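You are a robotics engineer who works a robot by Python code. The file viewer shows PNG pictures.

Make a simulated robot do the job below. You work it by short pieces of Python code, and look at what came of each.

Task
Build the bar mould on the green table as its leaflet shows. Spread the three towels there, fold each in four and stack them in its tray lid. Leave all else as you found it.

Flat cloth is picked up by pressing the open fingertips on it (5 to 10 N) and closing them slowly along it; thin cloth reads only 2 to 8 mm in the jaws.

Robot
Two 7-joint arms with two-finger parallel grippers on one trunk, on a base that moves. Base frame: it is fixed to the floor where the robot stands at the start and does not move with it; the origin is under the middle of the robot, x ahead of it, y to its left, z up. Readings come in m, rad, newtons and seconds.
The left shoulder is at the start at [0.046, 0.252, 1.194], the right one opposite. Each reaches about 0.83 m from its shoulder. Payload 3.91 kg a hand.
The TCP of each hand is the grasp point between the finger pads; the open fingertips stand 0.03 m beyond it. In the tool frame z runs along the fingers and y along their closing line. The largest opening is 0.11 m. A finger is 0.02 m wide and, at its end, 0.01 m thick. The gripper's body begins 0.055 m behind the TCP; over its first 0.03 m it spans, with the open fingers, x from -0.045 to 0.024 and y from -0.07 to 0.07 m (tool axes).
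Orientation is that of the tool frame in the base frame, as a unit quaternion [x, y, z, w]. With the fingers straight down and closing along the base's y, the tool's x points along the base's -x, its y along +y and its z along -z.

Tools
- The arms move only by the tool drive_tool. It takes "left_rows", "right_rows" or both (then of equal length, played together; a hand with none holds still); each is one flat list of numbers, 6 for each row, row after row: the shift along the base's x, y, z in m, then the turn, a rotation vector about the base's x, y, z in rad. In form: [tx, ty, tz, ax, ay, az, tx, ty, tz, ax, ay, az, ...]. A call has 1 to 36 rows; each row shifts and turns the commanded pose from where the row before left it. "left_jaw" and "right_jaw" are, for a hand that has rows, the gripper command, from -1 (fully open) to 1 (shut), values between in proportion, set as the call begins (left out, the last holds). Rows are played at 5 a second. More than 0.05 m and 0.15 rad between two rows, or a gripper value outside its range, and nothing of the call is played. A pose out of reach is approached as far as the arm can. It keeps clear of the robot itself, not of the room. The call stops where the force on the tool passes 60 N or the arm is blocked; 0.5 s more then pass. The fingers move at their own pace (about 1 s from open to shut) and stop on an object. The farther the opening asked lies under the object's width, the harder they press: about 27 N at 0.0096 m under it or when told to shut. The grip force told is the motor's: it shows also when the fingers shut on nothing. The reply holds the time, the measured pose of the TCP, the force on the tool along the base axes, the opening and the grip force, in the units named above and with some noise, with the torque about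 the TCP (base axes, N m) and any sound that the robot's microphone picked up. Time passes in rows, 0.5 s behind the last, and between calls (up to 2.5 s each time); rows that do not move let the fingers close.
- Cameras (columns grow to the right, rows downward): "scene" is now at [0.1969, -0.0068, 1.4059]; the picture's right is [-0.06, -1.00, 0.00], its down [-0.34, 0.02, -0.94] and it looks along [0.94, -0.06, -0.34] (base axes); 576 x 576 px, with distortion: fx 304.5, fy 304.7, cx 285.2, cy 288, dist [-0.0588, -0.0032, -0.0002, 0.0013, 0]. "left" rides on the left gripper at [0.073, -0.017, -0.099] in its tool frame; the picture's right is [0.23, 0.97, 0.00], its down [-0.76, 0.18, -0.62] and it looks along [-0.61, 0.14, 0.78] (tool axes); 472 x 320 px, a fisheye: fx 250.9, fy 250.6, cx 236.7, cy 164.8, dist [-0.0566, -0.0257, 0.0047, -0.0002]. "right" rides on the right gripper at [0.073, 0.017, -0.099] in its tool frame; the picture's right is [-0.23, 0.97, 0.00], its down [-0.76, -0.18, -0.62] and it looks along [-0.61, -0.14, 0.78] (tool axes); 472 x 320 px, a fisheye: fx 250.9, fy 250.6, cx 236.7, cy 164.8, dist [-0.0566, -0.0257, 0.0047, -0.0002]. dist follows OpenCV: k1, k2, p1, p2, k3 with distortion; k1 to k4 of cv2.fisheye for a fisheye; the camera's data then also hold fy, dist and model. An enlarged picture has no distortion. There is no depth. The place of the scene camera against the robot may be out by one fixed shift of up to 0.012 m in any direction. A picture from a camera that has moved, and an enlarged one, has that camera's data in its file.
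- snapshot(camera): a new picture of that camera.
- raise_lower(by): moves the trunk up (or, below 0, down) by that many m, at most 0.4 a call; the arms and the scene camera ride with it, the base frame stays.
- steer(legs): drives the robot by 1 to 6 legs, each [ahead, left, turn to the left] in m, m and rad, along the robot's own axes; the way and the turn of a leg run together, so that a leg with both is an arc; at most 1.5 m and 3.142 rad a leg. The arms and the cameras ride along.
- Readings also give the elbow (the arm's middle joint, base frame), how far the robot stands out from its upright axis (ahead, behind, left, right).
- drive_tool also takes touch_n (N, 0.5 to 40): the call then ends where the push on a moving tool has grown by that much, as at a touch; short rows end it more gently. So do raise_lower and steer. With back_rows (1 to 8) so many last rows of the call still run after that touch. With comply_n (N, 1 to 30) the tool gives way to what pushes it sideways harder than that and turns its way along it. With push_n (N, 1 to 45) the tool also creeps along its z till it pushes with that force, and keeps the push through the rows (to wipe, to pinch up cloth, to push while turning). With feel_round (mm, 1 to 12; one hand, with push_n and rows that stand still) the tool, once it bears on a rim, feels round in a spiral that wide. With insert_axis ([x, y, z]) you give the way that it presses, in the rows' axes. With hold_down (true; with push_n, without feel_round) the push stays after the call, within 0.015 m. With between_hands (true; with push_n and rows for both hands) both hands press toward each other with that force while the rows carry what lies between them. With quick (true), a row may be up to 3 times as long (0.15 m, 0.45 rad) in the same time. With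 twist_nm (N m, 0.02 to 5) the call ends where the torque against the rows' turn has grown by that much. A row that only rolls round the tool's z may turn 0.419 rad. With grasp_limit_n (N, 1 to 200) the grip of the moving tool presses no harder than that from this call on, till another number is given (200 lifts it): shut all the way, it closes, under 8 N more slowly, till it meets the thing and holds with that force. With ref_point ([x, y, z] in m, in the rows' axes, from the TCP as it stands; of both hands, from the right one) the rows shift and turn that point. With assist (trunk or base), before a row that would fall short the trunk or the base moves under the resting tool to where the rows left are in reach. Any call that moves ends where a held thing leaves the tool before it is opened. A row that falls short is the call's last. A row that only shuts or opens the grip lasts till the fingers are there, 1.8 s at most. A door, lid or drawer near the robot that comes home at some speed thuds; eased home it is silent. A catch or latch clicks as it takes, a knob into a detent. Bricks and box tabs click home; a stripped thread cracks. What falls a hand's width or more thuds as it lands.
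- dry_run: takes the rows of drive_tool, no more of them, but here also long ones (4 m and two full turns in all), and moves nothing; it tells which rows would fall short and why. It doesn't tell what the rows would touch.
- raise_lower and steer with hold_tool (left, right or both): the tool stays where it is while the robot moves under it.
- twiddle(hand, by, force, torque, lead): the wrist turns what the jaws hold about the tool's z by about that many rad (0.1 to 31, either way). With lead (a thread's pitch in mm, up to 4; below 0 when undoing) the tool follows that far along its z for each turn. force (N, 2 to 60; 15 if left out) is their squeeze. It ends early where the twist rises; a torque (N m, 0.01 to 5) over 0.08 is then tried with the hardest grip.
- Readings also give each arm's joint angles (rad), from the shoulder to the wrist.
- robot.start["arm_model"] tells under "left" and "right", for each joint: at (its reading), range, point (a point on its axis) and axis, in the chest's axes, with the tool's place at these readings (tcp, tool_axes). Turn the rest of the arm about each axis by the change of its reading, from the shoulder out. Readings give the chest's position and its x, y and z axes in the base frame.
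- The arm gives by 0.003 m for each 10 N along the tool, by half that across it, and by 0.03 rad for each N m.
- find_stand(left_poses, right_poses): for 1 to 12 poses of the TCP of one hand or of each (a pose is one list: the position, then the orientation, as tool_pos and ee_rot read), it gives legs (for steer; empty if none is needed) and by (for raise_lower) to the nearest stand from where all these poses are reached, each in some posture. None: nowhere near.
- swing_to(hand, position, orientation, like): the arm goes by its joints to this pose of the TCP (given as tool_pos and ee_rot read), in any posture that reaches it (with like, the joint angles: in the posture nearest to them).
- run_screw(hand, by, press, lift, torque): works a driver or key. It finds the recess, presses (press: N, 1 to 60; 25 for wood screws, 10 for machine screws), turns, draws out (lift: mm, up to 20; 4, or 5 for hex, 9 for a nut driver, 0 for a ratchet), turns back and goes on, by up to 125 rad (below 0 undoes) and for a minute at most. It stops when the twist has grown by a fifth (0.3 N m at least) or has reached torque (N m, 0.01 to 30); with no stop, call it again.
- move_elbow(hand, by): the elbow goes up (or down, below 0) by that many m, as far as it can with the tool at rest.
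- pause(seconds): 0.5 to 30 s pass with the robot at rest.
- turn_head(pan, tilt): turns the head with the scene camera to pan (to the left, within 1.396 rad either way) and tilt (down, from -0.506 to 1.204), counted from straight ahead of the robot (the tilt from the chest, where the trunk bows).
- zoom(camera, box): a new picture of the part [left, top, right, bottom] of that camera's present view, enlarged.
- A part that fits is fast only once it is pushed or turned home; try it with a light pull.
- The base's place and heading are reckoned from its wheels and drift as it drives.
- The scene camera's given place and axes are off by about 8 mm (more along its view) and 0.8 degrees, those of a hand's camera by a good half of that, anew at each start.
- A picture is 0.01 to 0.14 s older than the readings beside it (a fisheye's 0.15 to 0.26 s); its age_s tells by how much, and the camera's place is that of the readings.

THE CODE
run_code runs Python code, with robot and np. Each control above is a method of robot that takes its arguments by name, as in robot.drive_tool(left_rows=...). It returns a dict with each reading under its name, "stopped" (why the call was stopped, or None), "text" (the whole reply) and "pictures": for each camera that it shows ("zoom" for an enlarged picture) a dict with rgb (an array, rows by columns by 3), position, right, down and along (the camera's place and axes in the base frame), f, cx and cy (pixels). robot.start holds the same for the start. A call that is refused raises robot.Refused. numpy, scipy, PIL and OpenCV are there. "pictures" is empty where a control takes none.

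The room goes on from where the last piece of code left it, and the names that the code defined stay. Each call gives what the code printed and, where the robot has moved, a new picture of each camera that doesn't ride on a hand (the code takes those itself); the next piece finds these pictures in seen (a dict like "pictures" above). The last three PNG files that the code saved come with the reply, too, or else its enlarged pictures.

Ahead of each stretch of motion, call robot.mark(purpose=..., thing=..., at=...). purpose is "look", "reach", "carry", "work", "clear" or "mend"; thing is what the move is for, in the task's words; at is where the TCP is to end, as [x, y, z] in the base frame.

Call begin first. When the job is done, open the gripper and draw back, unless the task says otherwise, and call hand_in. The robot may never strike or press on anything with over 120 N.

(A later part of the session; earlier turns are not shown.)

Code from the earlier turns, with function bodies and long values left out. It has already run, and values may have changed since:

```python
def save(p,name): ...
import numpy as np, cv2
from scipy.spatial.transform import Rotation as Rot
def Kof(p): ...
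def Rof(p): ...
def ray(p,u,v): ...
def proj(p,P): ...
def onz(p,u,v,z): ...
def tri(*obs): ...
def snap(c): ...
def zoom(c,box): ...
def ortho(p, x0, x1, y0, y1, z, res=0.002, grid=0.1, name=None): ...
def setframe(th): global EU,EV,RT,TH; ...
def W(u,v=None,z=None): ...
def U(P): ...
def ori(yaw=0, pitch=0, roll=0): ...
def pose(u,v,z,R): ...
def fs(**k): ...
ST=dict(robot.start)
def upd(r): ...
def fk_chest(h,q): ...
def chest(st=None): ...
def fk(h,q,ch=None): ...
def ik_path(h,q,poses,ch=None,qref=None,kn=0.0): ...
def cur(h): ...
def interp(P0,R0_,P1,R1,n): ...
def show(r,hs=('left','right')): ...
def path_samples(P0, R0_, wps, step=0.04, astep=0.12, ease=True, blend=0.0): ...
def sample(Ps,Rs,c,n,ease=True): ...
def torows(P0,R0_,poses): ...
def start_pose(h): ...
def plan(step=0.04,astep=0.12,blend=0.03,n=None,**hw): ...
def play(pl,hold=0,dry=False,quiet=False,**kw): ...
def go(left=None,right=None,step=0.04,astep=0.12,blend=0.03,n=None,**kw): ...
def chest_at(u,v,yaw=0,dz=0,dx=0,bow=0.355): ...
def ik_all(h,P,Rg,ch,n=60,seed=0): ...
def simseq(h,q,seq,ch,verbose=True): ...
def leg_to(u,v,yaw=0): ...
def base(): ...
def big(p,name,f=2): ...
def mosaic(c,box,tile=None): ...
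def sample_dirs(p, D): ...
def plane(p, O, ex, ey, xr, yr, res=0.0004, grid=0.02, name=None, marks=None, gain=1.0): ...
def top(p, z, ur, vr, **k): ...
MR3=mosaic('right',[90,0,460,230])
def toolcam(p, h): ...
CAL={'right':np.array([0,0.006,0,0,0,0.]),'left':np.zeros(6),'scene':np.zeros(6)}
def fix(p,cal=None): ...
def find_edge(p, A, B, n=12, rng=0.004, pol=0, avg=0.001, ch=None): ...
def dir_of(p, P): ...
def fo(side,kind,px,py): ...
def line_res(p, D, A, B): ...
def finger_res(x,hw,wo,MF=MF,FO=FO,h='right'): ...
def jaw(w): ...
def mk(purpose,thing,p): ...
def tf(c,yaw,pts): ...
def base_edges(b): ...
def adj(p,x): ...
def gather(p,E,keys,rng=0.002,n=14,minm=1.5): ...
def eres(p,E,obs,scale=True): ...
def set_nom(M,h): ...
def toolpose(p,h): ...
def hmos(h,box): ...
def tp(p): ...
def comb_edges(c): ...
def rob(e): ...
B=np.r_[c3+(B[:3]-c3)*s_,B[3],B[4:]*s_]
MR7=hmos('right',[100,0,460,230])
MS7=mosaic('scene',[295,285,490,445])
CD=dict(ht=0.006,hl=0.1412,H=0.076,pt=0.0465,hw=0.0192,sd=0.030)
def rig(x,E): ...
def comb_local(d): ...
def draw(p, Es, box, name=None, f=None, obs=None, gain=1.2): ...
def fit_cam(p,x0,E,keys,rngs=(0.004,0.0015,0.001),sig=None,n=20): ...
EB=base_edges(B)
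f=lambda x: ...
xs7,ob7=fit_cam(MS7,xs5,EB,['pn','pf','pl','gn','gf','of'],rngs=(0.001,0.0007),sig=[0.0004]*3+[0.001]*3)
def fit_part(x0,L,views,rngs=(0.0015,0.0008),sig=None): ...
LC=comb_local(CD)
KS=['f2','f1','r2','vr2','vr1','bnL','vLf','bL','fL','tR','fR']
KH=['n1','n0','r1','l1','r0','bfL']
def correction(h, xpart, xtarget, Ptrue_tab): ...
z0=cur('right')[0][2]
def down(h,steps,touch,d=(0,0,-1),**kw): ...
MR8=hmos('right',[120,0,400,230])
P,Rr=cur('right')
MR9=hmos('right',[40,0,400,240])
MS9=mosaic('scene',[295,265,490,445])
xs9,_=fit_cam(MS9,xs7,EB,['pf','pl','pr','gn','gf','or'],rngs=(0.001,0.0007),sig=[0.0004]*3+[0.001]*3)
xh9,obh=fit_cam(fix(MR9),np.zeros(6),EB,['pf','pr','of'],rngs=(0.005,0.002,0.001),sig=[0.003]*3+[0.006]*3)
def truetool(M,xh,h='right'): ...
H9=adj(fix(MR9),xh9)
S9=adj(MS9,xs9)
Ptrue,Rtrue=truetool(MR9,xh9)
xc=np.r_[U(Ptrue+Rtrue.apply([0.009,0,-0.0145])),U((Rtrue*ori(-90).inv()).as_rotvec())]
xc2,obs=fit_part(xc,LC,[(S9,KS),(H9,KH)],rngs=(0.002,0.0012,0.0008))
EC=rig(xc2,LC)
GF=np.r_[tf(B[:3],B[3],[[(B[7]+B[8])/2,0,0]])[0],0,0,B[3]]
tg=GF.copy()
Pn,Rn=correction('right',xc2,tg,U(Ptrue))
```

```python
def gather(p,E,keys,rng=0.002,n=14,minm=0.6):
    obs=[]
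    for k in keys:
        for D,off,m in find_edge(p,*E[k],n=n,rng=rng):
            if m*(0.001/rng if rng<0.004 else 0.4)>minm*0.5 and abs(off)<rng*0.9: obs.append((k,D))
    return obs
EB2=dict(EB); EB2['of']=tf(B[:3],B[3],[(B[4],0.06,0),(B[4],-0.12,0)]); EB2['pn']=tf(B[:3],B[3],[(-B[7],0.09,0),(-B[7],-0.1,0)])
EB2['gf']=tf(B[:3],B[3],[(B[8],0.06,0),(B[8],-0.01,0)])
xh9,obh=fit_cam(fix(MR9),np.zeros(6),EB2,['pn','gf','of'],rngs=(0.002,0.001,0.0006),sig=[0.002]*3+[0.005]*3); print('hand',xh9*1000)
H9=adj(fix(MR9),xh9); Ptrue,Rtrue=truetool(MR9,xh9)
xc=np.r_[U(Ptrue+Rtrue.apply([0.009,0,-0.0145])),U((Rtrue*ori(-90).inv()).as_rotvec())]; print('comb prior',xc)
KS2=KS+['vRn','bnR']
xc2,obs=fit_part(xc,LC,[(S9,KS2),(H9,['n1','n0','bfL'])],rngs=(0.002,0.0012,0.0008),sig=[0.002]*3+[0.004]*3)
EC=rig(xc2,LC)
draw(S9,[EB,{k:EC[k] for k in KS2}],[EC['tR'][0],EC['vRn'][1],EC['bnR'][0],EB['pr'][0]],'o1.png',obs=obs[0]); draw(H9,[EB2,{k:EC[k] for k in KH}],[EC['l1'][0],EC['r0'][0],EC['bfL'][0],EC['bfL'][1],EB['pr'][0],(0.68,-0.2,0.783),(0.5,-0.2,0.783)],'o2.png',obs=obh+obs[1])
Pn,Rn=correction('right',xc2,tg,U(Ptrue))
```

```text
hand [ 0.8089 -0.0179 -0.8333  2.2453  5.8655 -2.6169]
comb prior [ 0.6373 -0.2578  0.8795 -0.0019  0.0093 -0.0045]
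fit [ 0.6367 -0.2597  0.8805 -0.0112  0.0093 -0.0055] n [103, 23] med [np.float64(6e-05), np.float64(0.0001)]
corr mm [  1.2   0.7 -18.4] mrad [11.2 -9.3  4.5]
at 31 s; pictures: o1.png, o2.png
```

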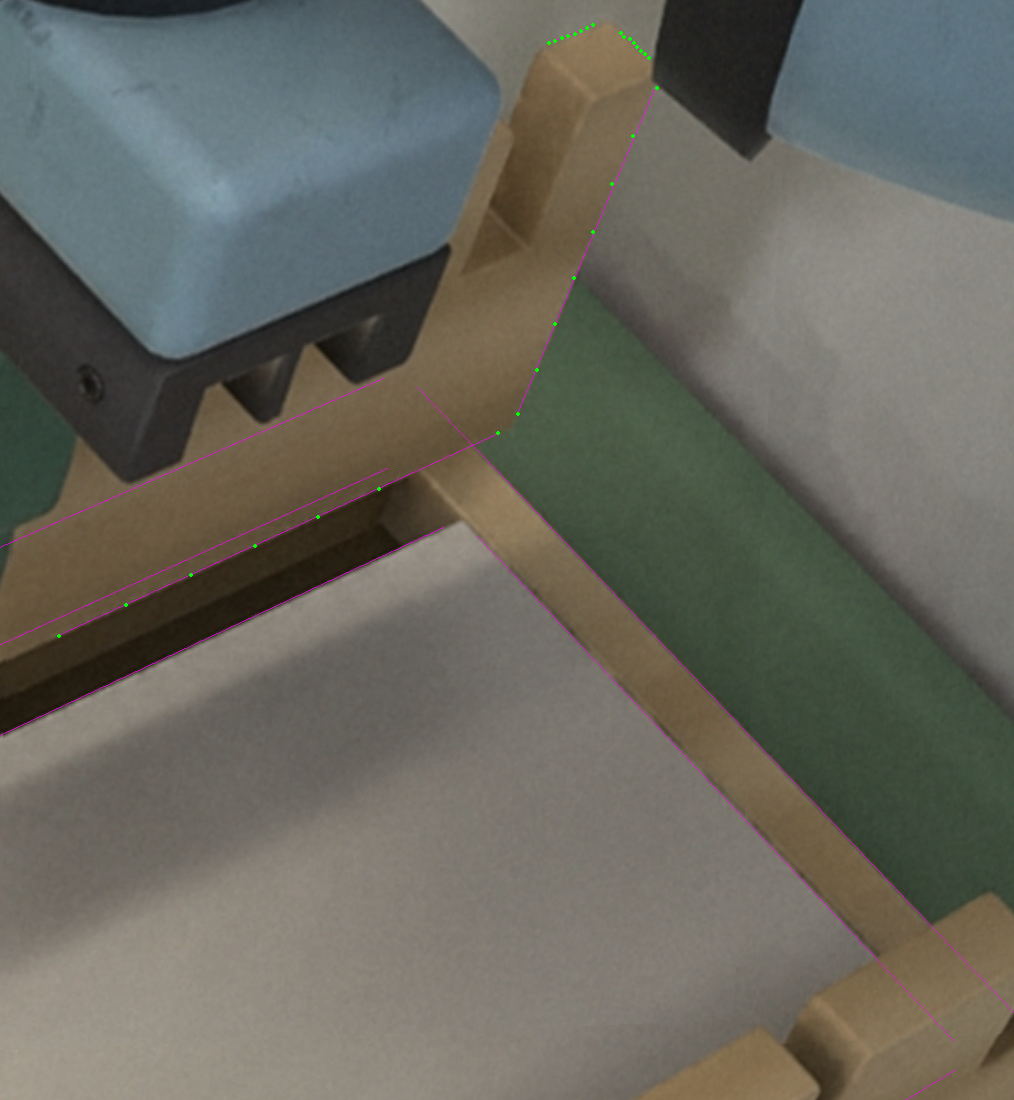

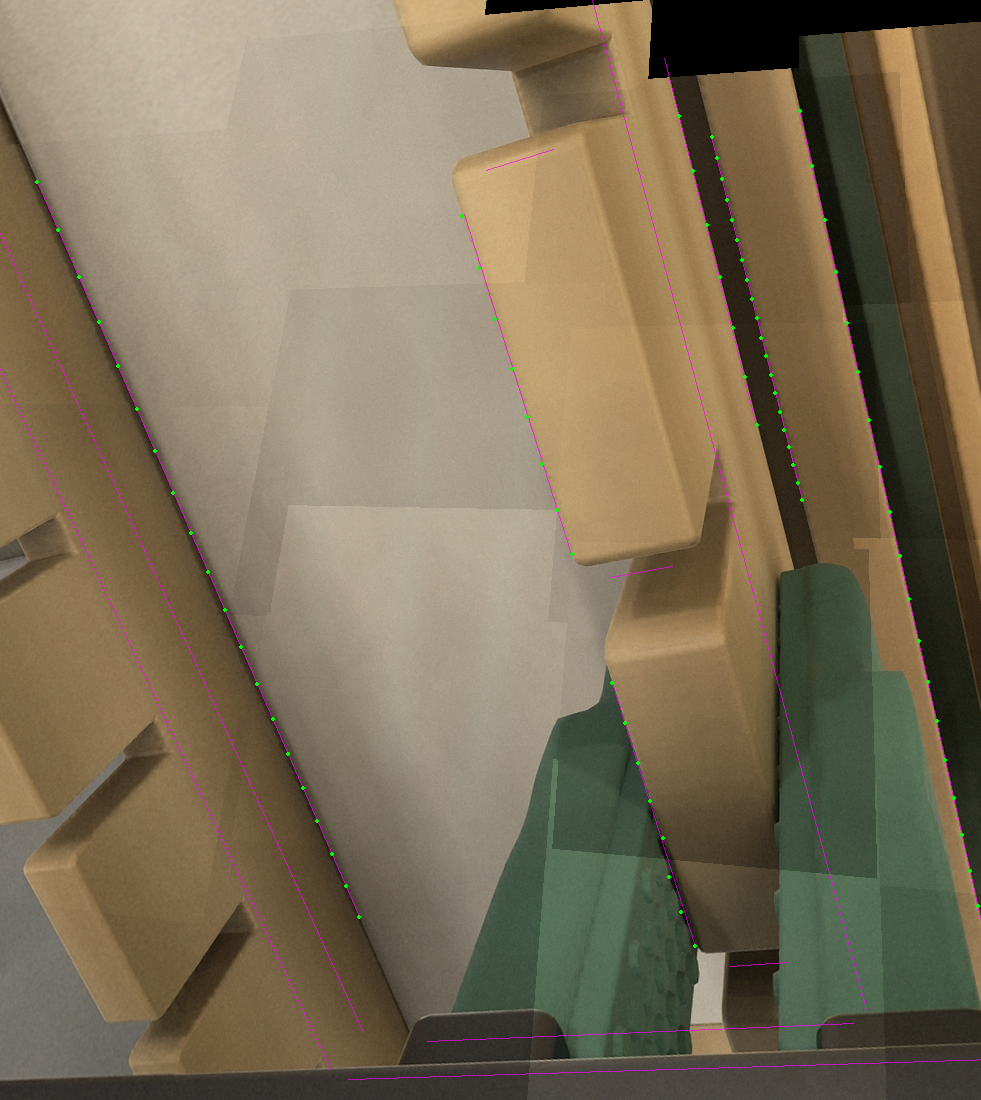

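```python
r=go(right=[(Pn,Rn)],n=3,hold=1)
z0=cur('right')[0][2]
r=down('right',[0.002]*3+[0.004]*2+[0.002]*5,5)
print('went down',z0-cur('right')[0][2])
save(zoom('scene',[300,270,480,450]),'z1.png')
```

```text
t=31.7 stopped=None
 right uvz=[ 0.639  -0.2658  0.8474] zax=[ 0.003  0.01  -1.   ] yax=[1.    0.006 0.003] F=[-0.1 -0.1 -1.8] Tq=[-0.01 -0.01  0.  ] w=0.0118 g=26.9 elbow=[ 0.348 -0.366  1.074] q=[ 1.16  1.04 -0.96  1.56  1.22 -1.48  1.98]
  >> right joints allow a turn about the tool's z of: [1.047, -4.887]
t=34.2 stopped=stopped in row 10 (right hand): the force on the tool changed by as much as was asked; the commanded pose now lies on the row's line, as far along as the tool got
 right uvz=[ 0.6391 -0.2662  0.8297] zax=[ 0.004  0.005 -1.   ] yax=[1.    0.003 0.004] F=[-0.3  0.5  0.6] Tq=[-0.04 -0.04  0.  ] w=0.0118 g=26.9 elbow=[ 0.349 -0.364  1.07 ] q=[ 1.16  1.03 -1.    1.53  1.21 -1.44  1.98]
  >> right joints allow a turn about the tool's z of: [1.047, -4.887] | stopped in row 10 (right hand): the force on the tool changed by as much as was asked; the commanded pose now lies on the row's line, as far along as the tool got
went down 0.01770000000000005
at 34 s; pictures: scene, z1.png
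```

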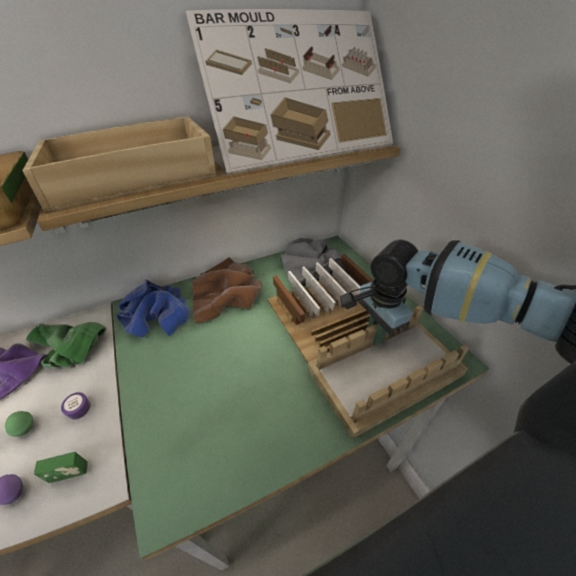

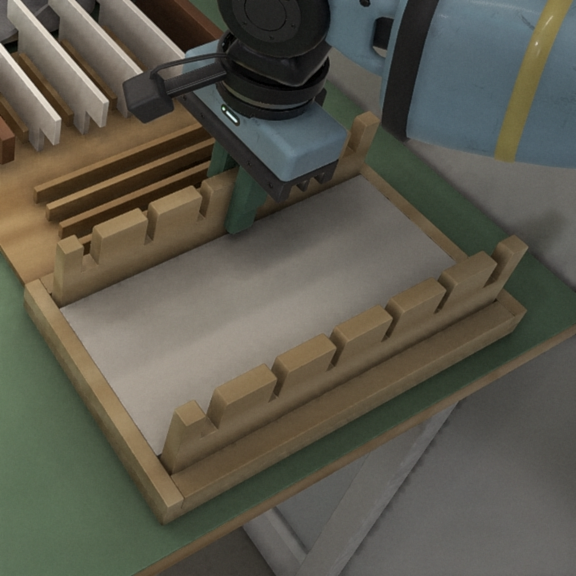

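```python
# keep the scene calibration in the camera's own axes
Rm=Rof(MS7); CAL['scene']=np.r_[Rm.T@W(xs7[:3]),Rm.T@W(xs7[3:])]; print(CAL['scene']*1000)
top(fix(MR7),0.0,(-0.3,0.8),(-0.8,0.3),res=0.001,grid=0.1,name='o1.png',gain=1.4)
top(fix(MR3),0.0,(-0.3,0.8),(-0.8,0.3),res=0.001,grid=0.1,name='o2.png',gain=1.4)
MS10=mosaic('scene',[0,0,576,576],tile=150)
top(fix(MS10),0.755,(0.40,1.25),(-0.65,0.45),res=0.001,grid=0.05,name='o3.png')
```

```text
[ 8.8522  5.4608  0.1992 -5.4701 -6.4163  9.0307]
at 34 s; pictures: o1.png, o2.png, o3.png
```

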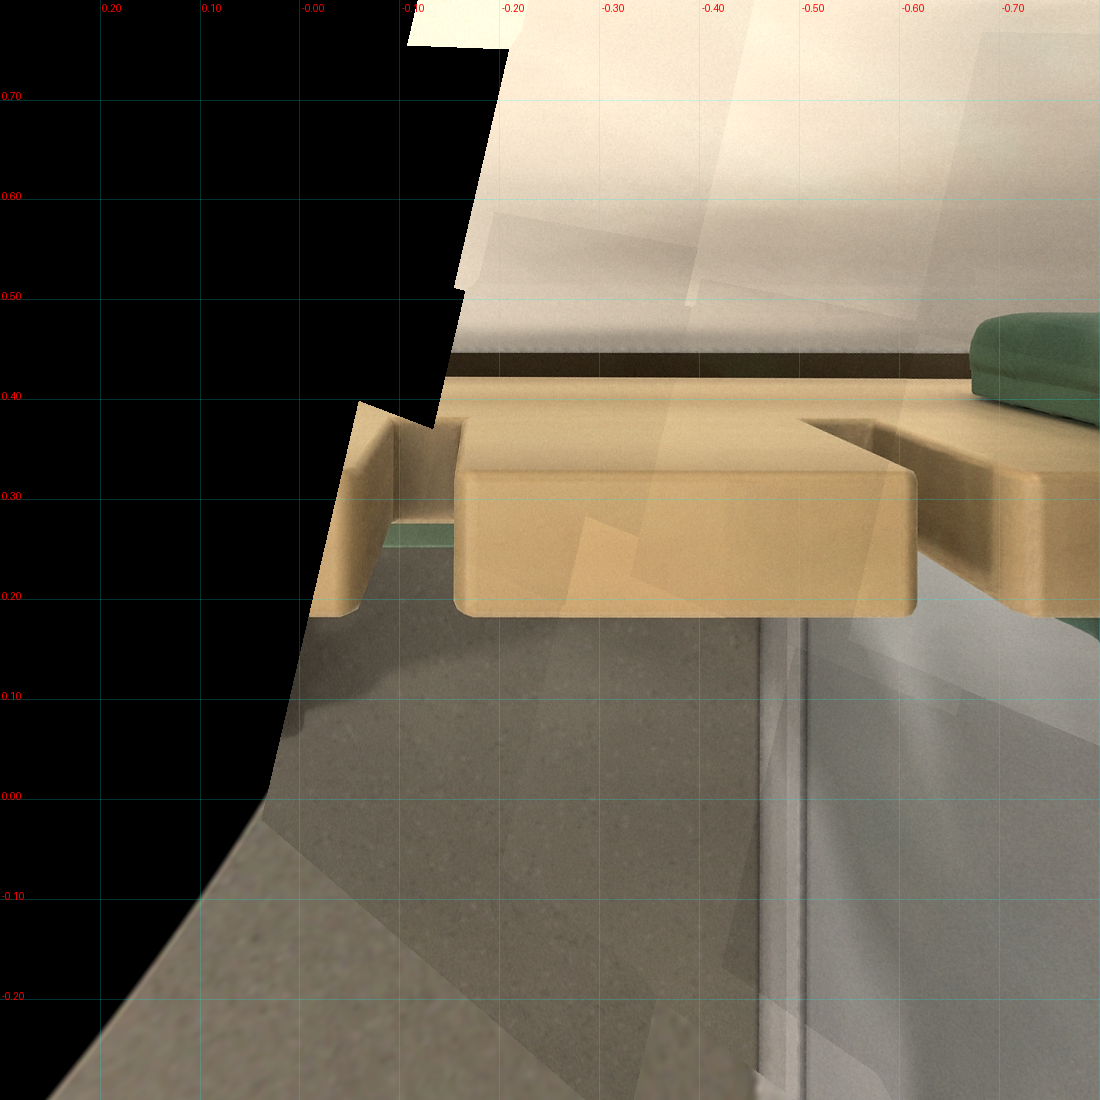

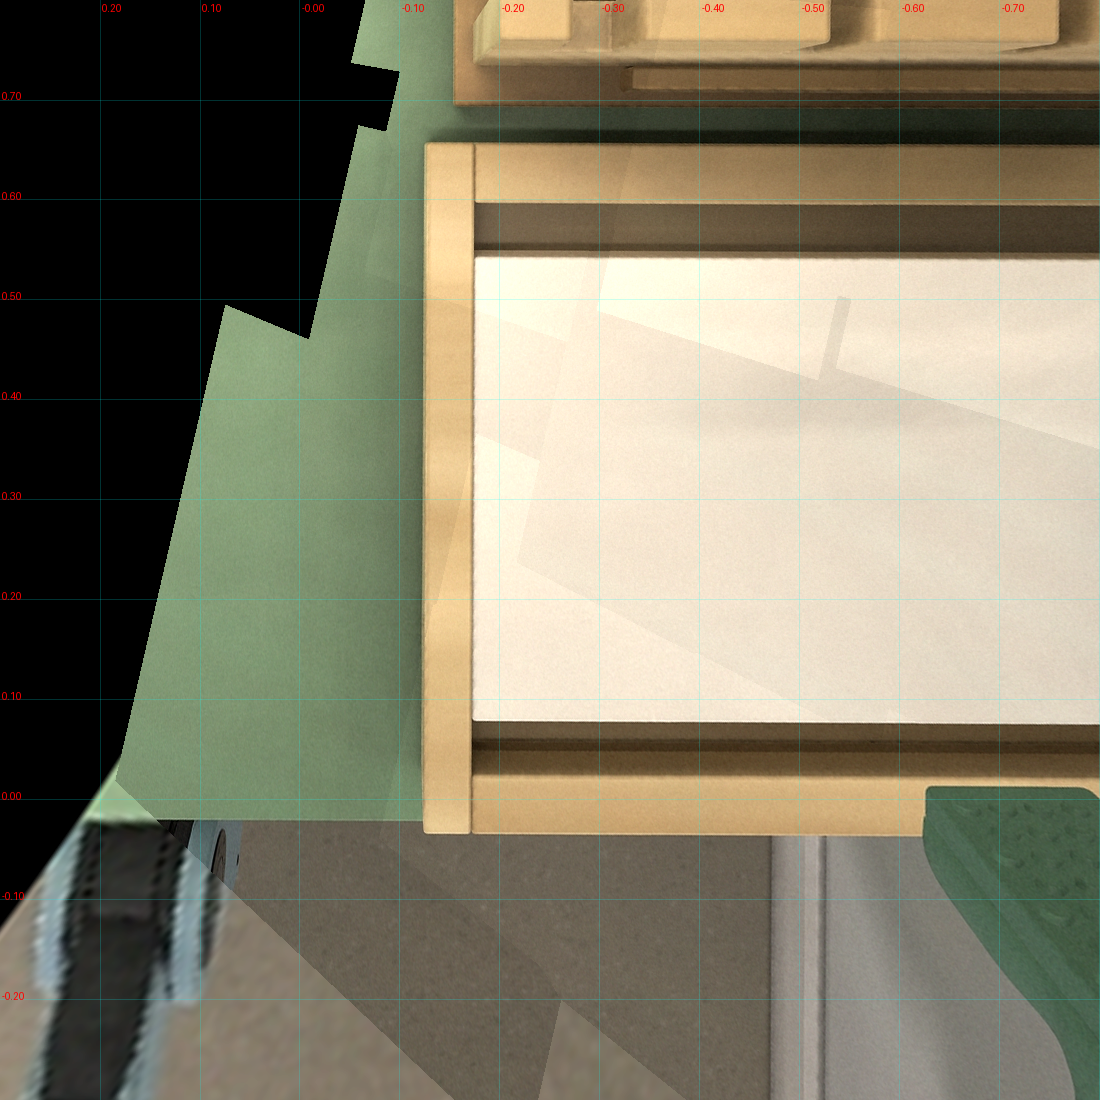

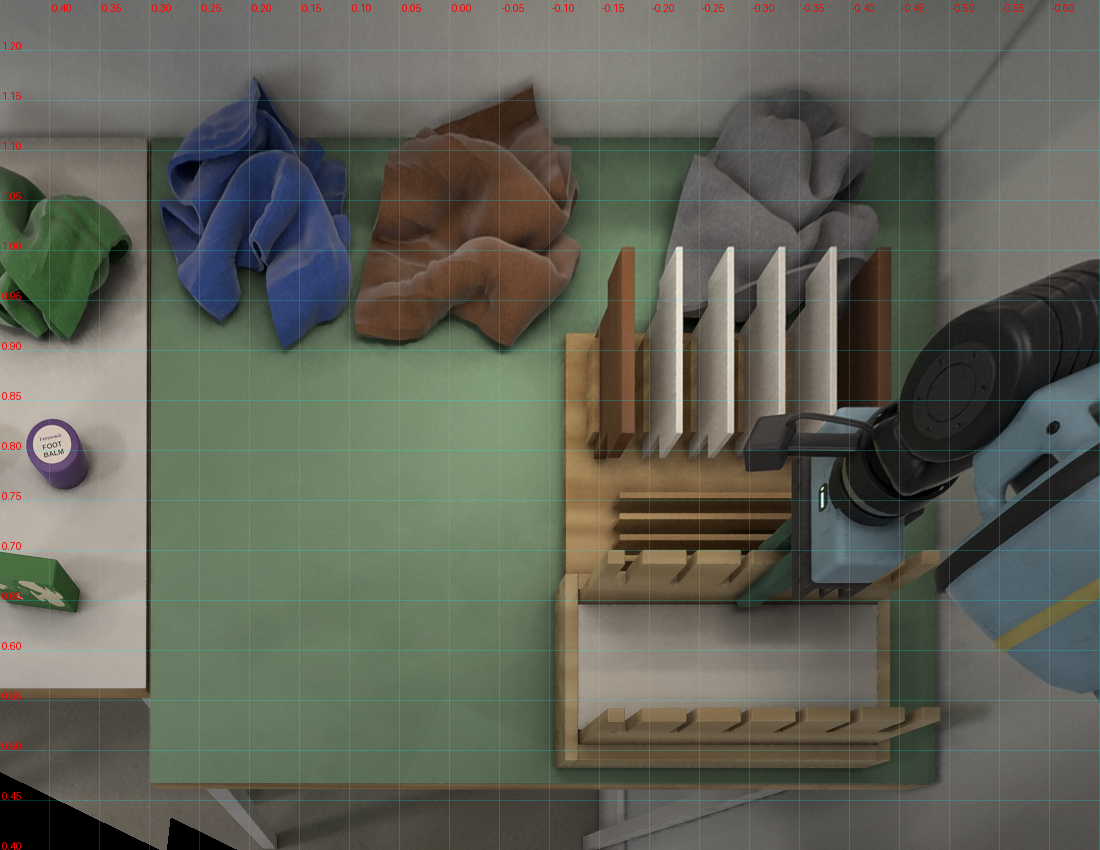

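```python
print(ST['stands out'], U(ST['right_elbow']))
ch=chest()
q=[1.41,0.95,-1.,1.78,1.31,-1.76,2.29]
seq=[('a',(0.685,-0.205,0.889),ori(-90)),('b',(0.688,-0.268,0.827),ori(-90)),('c',(0.688,-0.268,0.866),ori(-90)),('d',(0.505,-0.266,0.866),ori(-90)),('e',(0.505,-0.266,0.893),ori(-90)),('f',(0.7274,-0.267,0.893),ori(-90)),('g',(0.7274,-0.267,0.827),ori(-90)),('h',(0.637,-0.267,0.866),ori(-90))]
simseq('right',q,seq,ch)
for dz,dx in ((0,0),(-0.08,0.03),(-0.15,0.055)):
  ch=chest_at(0.152,0.159,0,dz,dx,bow=0.355-dz*1.0)
  print('trunk',dz)
  for v0,v1,pc in ((-0.145,-0.14,20),(-0.373,-0.378,25)):
    q0=ik_path('right',[1.1,0.6,-0.5,1.0,0.7,-1.4,0],[(W(0.80,v0,0.87),ori(0,pc))],ch)[0][0]
    simseq('right',q0,[('pick',(0.844,v0,0.815),ori(0,pc)),('up',(0.844,v0,0.90),ori(0,pc)),('over',(0.571,v1,0.90),ori(0,pc)),('place',(0.571,v1,0.835),ori(0,pc))],ch)
```

```text
[0.54, 0.28, 0.62, 0.6] [ 0.3493 -0.3635  1.0701]
a              [ 1.36  0.88 -1.05  1.49  1.21 -1.6   2.08] elbow [ 0.4  -0.33  1.08] min v -0.35 err 0.000 marg 0.29
b              [ 1.28  0.89 -1.06  1.29  1.2  -1.44  1.88] elbow [ 0.39 -0.33  1.07] min v -0.34 err 0.000 marg 0.45
c              [ 1.33  0.93 -1.04  1.35  1.23 -1.52  1.91] elbow [ 0.39 -0.34  1.08] min v -0.34 err 0.000 marg 0.49
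d              [ 1.02  1.44 -1.05  2.08  1.29 -1.29  2.21] elbow [ 0.25 -0.42  1.15] min v -0.42 err 0.000 marg 0.44
e              [ 1.06  1.47 -1.02  2.11  1.34 -1.34  2.21] elbow [ 0.25 -0.42  1.16] min v -0.42 err 0.000 marg 0.40
f              [ 1.42  0.82 -1.02  1.17  1.2  -1.59  1.82] elbow [ 0.42 -0.32  1.09] min v -0.42 err 0.000 marg 0.42
g              [ 1.35  0.76 -1.04  1.06  1.17 -1.46  1.78] elbow [ 0.42 -0.3   1.06] min v -0.31 err 0.000 marg 0.46
h              [ 1.21  1.07 -1.    1.59  1.24 -1.51  2.01] elbow [ 0.35 -0.37  1.09] min v -0.37 err 0.000 marg 0.50
trunk 0
pick           [ 1.29  0.29 -0.57  0.77  0.56 -1.22  0.16] elbow [ 0.47 -0.17  1.02] min v -0.21 err 0.000 marg 0.61
up             [ 1.34  0.35 -0.55  0.97  0.59 -1.44  0.22] elbow [ 0.48 -0.19  1.04] min v -0.19 err 0.000 marg 0.57
over           [ 0.59  0.77 -0.33  2.25  0.68 -1.75  0.68] elbow [ 0.28 -0.32  0.96] min v -0.32 err 0.000 marg 0.25
place          [ 0.48  0.75 -0.39  2.14  0.56 -1.57  0.65] elbow [ 0.26 -0.31  0.95] min v -0.32 err 0.000 marg 0.30
pick           [ 1.45  0.49 -0.49  0.25  0.84 -0.96 -0.45] elbow [ 0.49 -0.22  1.11] min v -0.27 err 0.032 marg 0.21
up             [ 1.59  0.53 -0.6   0.28  0.91 -1.08 -0.41] elbow [ 0.49 -0.25  1.12] min v -0.25 err 0.023 marg 0.22
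over           [ 0.15  1.77 -0.36  1.88  1.38 -0.57  0.45] elbow [ 0.24 -0.42  1.24] min v -0.43 err 0.000 marg 0.63
place          [ 0.11  1.44 -0.21  1.78  1.16 -0.74  0.36] elbow [ 0.21 -0.42  1.14] min v -0.43 err 0.000 marg 0.66
trunk -0.08
pick           [ 1.32  0.42 -0.54  1.18  0.59 -1.5   0.28] elbow [ 0.48 -0.21  0.93] min v -0.23 err 0.000 marg 0.36
up             [ 1.43  0.43 -0.51  1.25  0.63 -1.68  0.3 ] elbow [ 0.5  -0.22  0.97] min v -0.22 err 0.000 marg 0.32
over           [ 0.79  0.81 -0.24  2.42  0.88 -1.99  0.79] elbow [ 0.34 -0.33  0.9 ] min v -0.33 err 0.000 marg 0.02
place          [ 0.62  0.82 -0.29  2.36  0.72 -1.79  0.74] elbow [ 0.3  -0.33  0.89] min v -0.33 err 0.000 marg 0.08
pick           [ 1.4   0.64 -0.38  0.75  0.78 -1.25 -0.25] elbow [ 0.47 -0.28  0.98] min v -0.31 err 0.000 marg 0.62
up             [ 1.49  0.69 -0.39  0.87  0.78 -1.43 -0.19] elbow [ 0.47 -0.3   1.01] min v -0.30 err 0.000 marg 0.58
over           [ 0.15  1.02  0.6   2.03  1.12 -1.58  0.11] elbow [ 0.21 -0.39  0.95] min v -0.40 err 0.000 marg 0.43
place          [ 0.1   0.94  0.51  1.98  1.02 -1.44  0.06] elbow [ 0.19 -0.37  0.93] min v -0.38 err 0.000 marg 0.47
trunk -0.15
pick           [ 1.41  0.47 -0.5   1.38  0.64 -1.71  0.34] elbow [ 0.51 -0.23  0.88] min v -0.25 err 0.000 marg 0.17
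up             [ 1.57  0.47 -0.48  1.39  0.68 -1.87  0.35] elbow [ 0.53 -0.23  0.92] min v -0.23 err 0.000 marg 0.14
over           [ 1.16  1.02 -0.35  2.49  1.24 -1.99  1.04] elbow [ 0.39 -0.37  0.91] min v -0.37 err 0.004 marg 0.02
place          [ 0.93  1.06 -0.39  2.49  1.03 -1.81  0.99] elbow [ 0.35 -0.38  0.9 ] min v -0.38 err 0.013 marg 0.02
pick           [ 1.43  0.74 -0.34  1.04  0.81 -1.45 -0.13] elbow [ 0.47 -0.31  0.91] min v -0.33 err 0.000 marg 0.44
up             [ 1.59  0.76 -0.36  1.05  0.81 -1.61 -0.12] elbow [ 0.49 -0.31  0.95] min v -0.31 err 0.000 marg 0.39
over           [ 0.39  0.99  0.72  2.09  1.17 -1.88  0.1 ] elbow [ 0.26 -0.38  0.87] min v -0.40 err 0.000 marg 0.13
place          [ 0.29  0.86  0.69  2.09  1.05 -1.76  0.02] elbow [ 0.23 -0.36  0.84] min v -0.37 err 0.000 marg 0.16
at 34 s; pictures: none, as the robot has not moved
```

```python
plane(fix(MR3),[0,-0.2378+0.003,0],[1,0,0],[0,0,1],(0.74,0.95),(0.85,0.74),res=0.0002,grid=0.01,name='o1.png')
plane(fix(MS10),[0,-0.1455+0.006,0],[1,0,0],[0,0,1],(0.74,0.95),(0.85,0.74),res=0.0002,grid=0.01,name='o2.png',gain=1.5)
ch=chest()
for pc in (15,20):
  v0,v1=-0.1455,-0.14
  q=simseq('right',ST['right_joint angles'],[('rise',(0.639,-0.266,0.895),ori(-90)),('above',(0.82,v0,0.88),ori(0,pc)),('pick',(0.844,v0,0.818),ori(0,pc)),('up',(0.844,v0,0.91),ori(0,pc)),('over',(0.571,v1,0.91),ori(0,pc)),('place',(0.571,v1,0.835),ori(0,pc))],ch)
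```

```text
rise           [ 1.24  1.07 -0.96  1.62  1.27 -1.57  2.02] elbow [ 0.35 -0.37  1.09] min v -0.37 err 0.000 marg 0.43
above          [ 1.53  0.55 -1.19  1.02  1.09 -1.29  0.43] elbow [ 0.48 -0.24  1.09] min v -0.37 err 0.000 marg 0.43
pick           [ 1.5   0.36 -1.19  0.63  1.1  -1.12  0.24] elbow [ 0.5  -0.18  1.07] min v -0.23 err 0.000 marg 0.59
up             [ 1.6   0.48 -1.18  0.87  1.11 -1.32  0.35] elbow [ 0.5  -0.22  1.11] min v -0.22 err 0.000 marg 0.68
over           [ 1.29  1.15 -1.18  2.21  1.03 -1.42  1.03] elbow [ 0.33 -0.38  1.11] min v -0.38 err 0.000 marg 0.30
place          [ 1.17  1.1  -1.26  2.11  0.87 -1.28  1.03] elbow [ 0.33 -0.38  1.08] min v -0.38 err 0.000 marg 0.33
rise           [ 1.24  1.07 -0.96  1.62  1.27 -1.57  2.02] elbow [ 0.35 -0.37  1.09] min v -0.37 err 0.000 marg 0.43
above          [ 1.5   0.6  -1.19  1.12  1.04 -1.22  0.49] elbow [ 0.47 -0.26  1.08] min v -0.37 err 0.000 marg 0.43
pick           [ 1.47  0.44 -1.2   0.79  1.05 -1.06  0.34] elbow [ 0.48 -0.21  1.06] min v -0.24 err 0.000 marg 0.76
up             [ 1.57  0.54 -1.18  1.    1.07 -1.25  0.42] elbow [ 0.49 -0.24  1.1 ] min v -0.24 err 0.000 marg 0.76
over           [ 1.27  1.18 -1.2   2.26  0.93 -1.36  1.07] elbow [ 0.33 -0.39  1.11] min v -0.39 err 0.000 marg 0.25
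place          [ 1.15  1.13 -1.28  2.15  0.76 -1.22  1.09] elbow [ 0.32 -0.38  1.08] min v -0.39 err 0.000 marg 0.28
at 34 s; pictures: o1.png, o2.png
```

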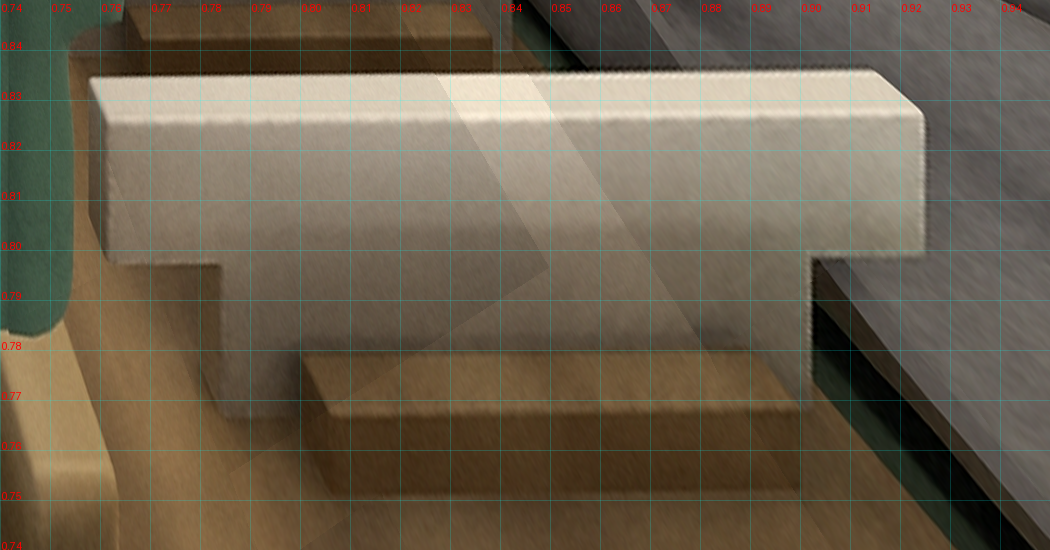

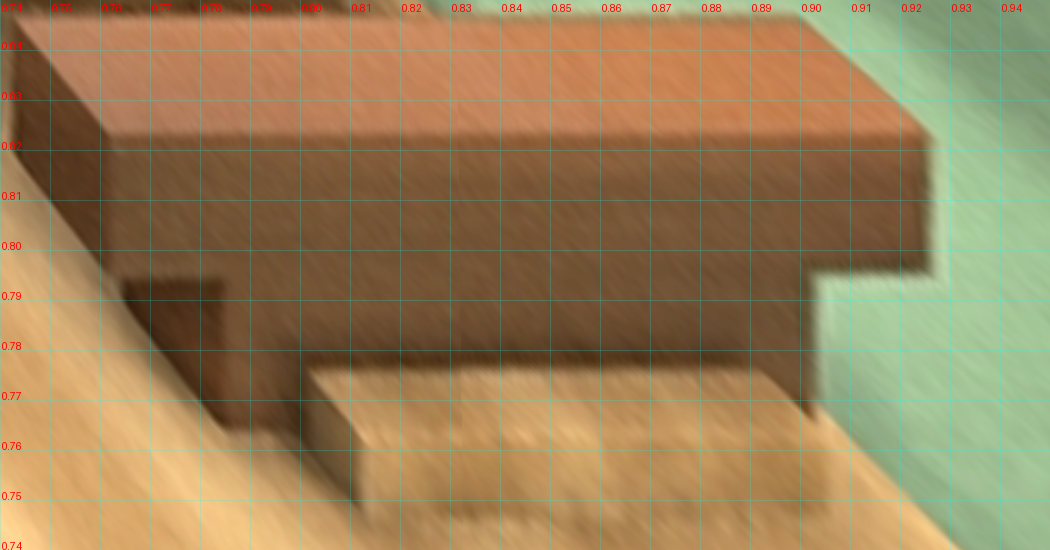

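```python
mk('clear','second long side (comb)',(0.639,-0.266,0.895))
P,Rr=cur('right')
r=go(right=[(P,Rr)],n=1,right_jaw=jaw(0.028),quiet=True)
mk('reach','first end board of the bar mould',(0.8433,-0.1458,0.820))
PC=18
r=go(right=[(W(0.639,-0.266,0.90),ori(-90)),(W(0.832,-0.1458,0.885),ori(0,PC)),(W(0.8433,-0.1458,0.820),ori(0,PC))],step=0.035,astep=0.14,blend=0.014,hold=2)
M=hmos('right',[60,0,400,230]); big(M,'r.png')
top(fix(M),0.825,(0.74,0.94),(-0.22,-0.08),res=0.0002,grid=0.01,name='o1.png',marks=[tp(M)[0]])
```

```text
t=38.7 stopped=None
 right uvz=[ 0.8426 -0.1462  0.8193] zax=[ 0.312 -0.001 -0.95 ] yax=[-0.004  1.    -0.002] F=[ 0.3 -0.   0.3] Tq=[ 0.04 -0.01  0.01] w=0.0278 g=0.5 elbow=[ 0.486 -0.203  1.062] q=[ 1.46  0.42 -1.13  0.76  1.02 -1.11  0.3 ]
  >> left_mean force: [0.06, -0.22, 0.11] | right_mean force: [-0.12, -0.33, 0.29] | right joints allow a turn about the tool's z of: [2.793, -3.316]
at 39 s; pictures: scene, r.png, o1.png
```

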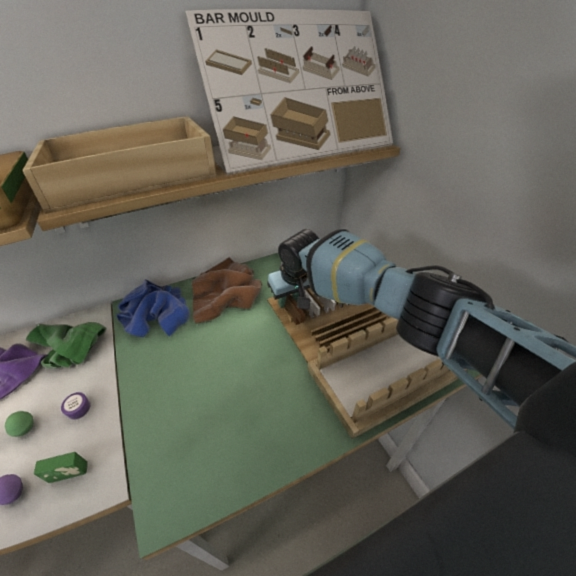

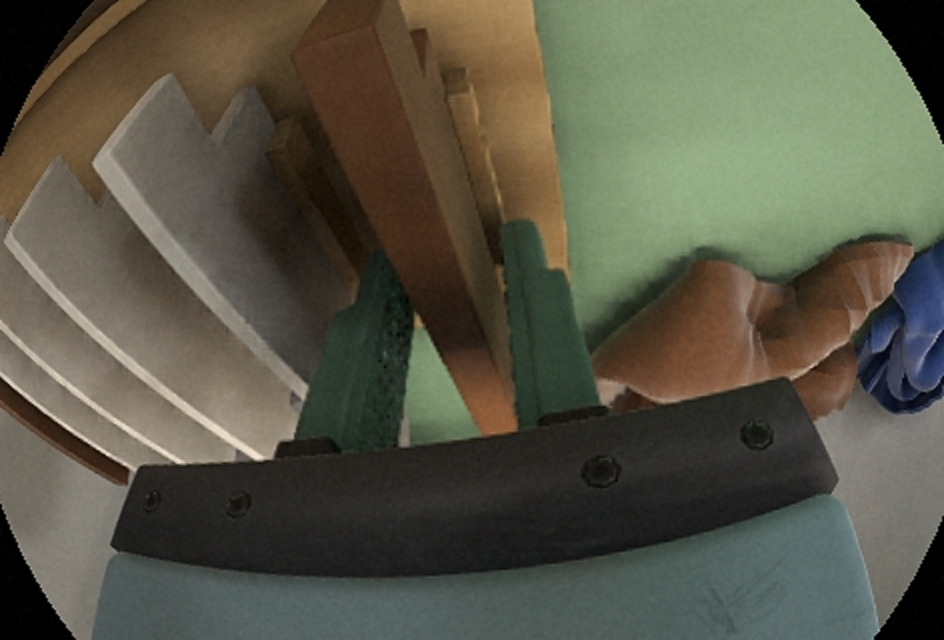

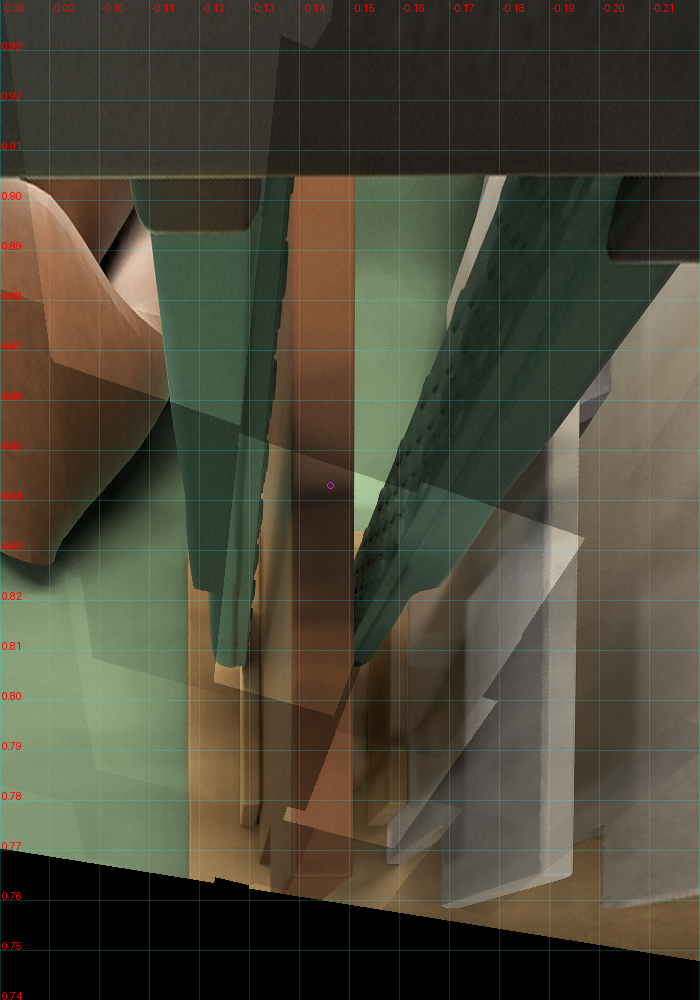

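```python
r=go(right=[(W(0.8455,-0.1443,0.8195),ori(0,PC))],n=2,hold=1,right_jaw=1)
mk('carry','first end board into the left wide slots',(0.571,-0.139,0.838))
P=U(cur('right')[0])
r=go(right=[(W(P[0],P[1],0.912),ori(0,PC)),(W(0.571,-0.139,0.906),ori(0,PC))],step=0.035,blend=0.012,hold=2)
MH=hmos('right',[30,0,440,230]); MS=mosaic('scene',[290,265,490,445]); big(MH,'r.png')
save(zoom('scene',[300,280,460,440]),'z1.png')
```

```text
t=39.5 stopped=None
 right uvz=[ 0.8453 -0.1443  0.8195] zax=[ 0.312  0.001 -0.95 ] yax=[-0.004  1.    -0.   ] F=[-0.8  0.3  0.8] Tq=[ 0.01 -0.07  0.02] w=0.0115 g=27.2 elbow=[ 0.489 -0.198  1.063] q=[ 1.46  0.4  -1.13  0.73  1.02 -1.1   0.29]
  >> right joints allow a turn about the tool's z of: [2.793, -3.316]
t=42.4 stopped=None
 right uvz=[ 0.5717 -0.1394  0.906 ] zax=[ 0.303  0.004 -0.953] yax=[0.005 1.    0.006] F=[ 0.1 -0.2 -0.7] Tq=[ 0.02 -0.    0.02] w=0.0115 g=27.0 elbow=[ 0.328 -0.386  1.101] q=[ 1.23  1.16 -1.14  2.24  0.96 -1.4   1.05]
  >> left_mean force: [-0.05, 0.39, 0.27] | right_mean force: [-0.55, -0.13, -0.71] | right joints allow a turn about the tool's z of: [2.618, -4.189]
at 42 s; pictures: scene, r.png, z1.png
```

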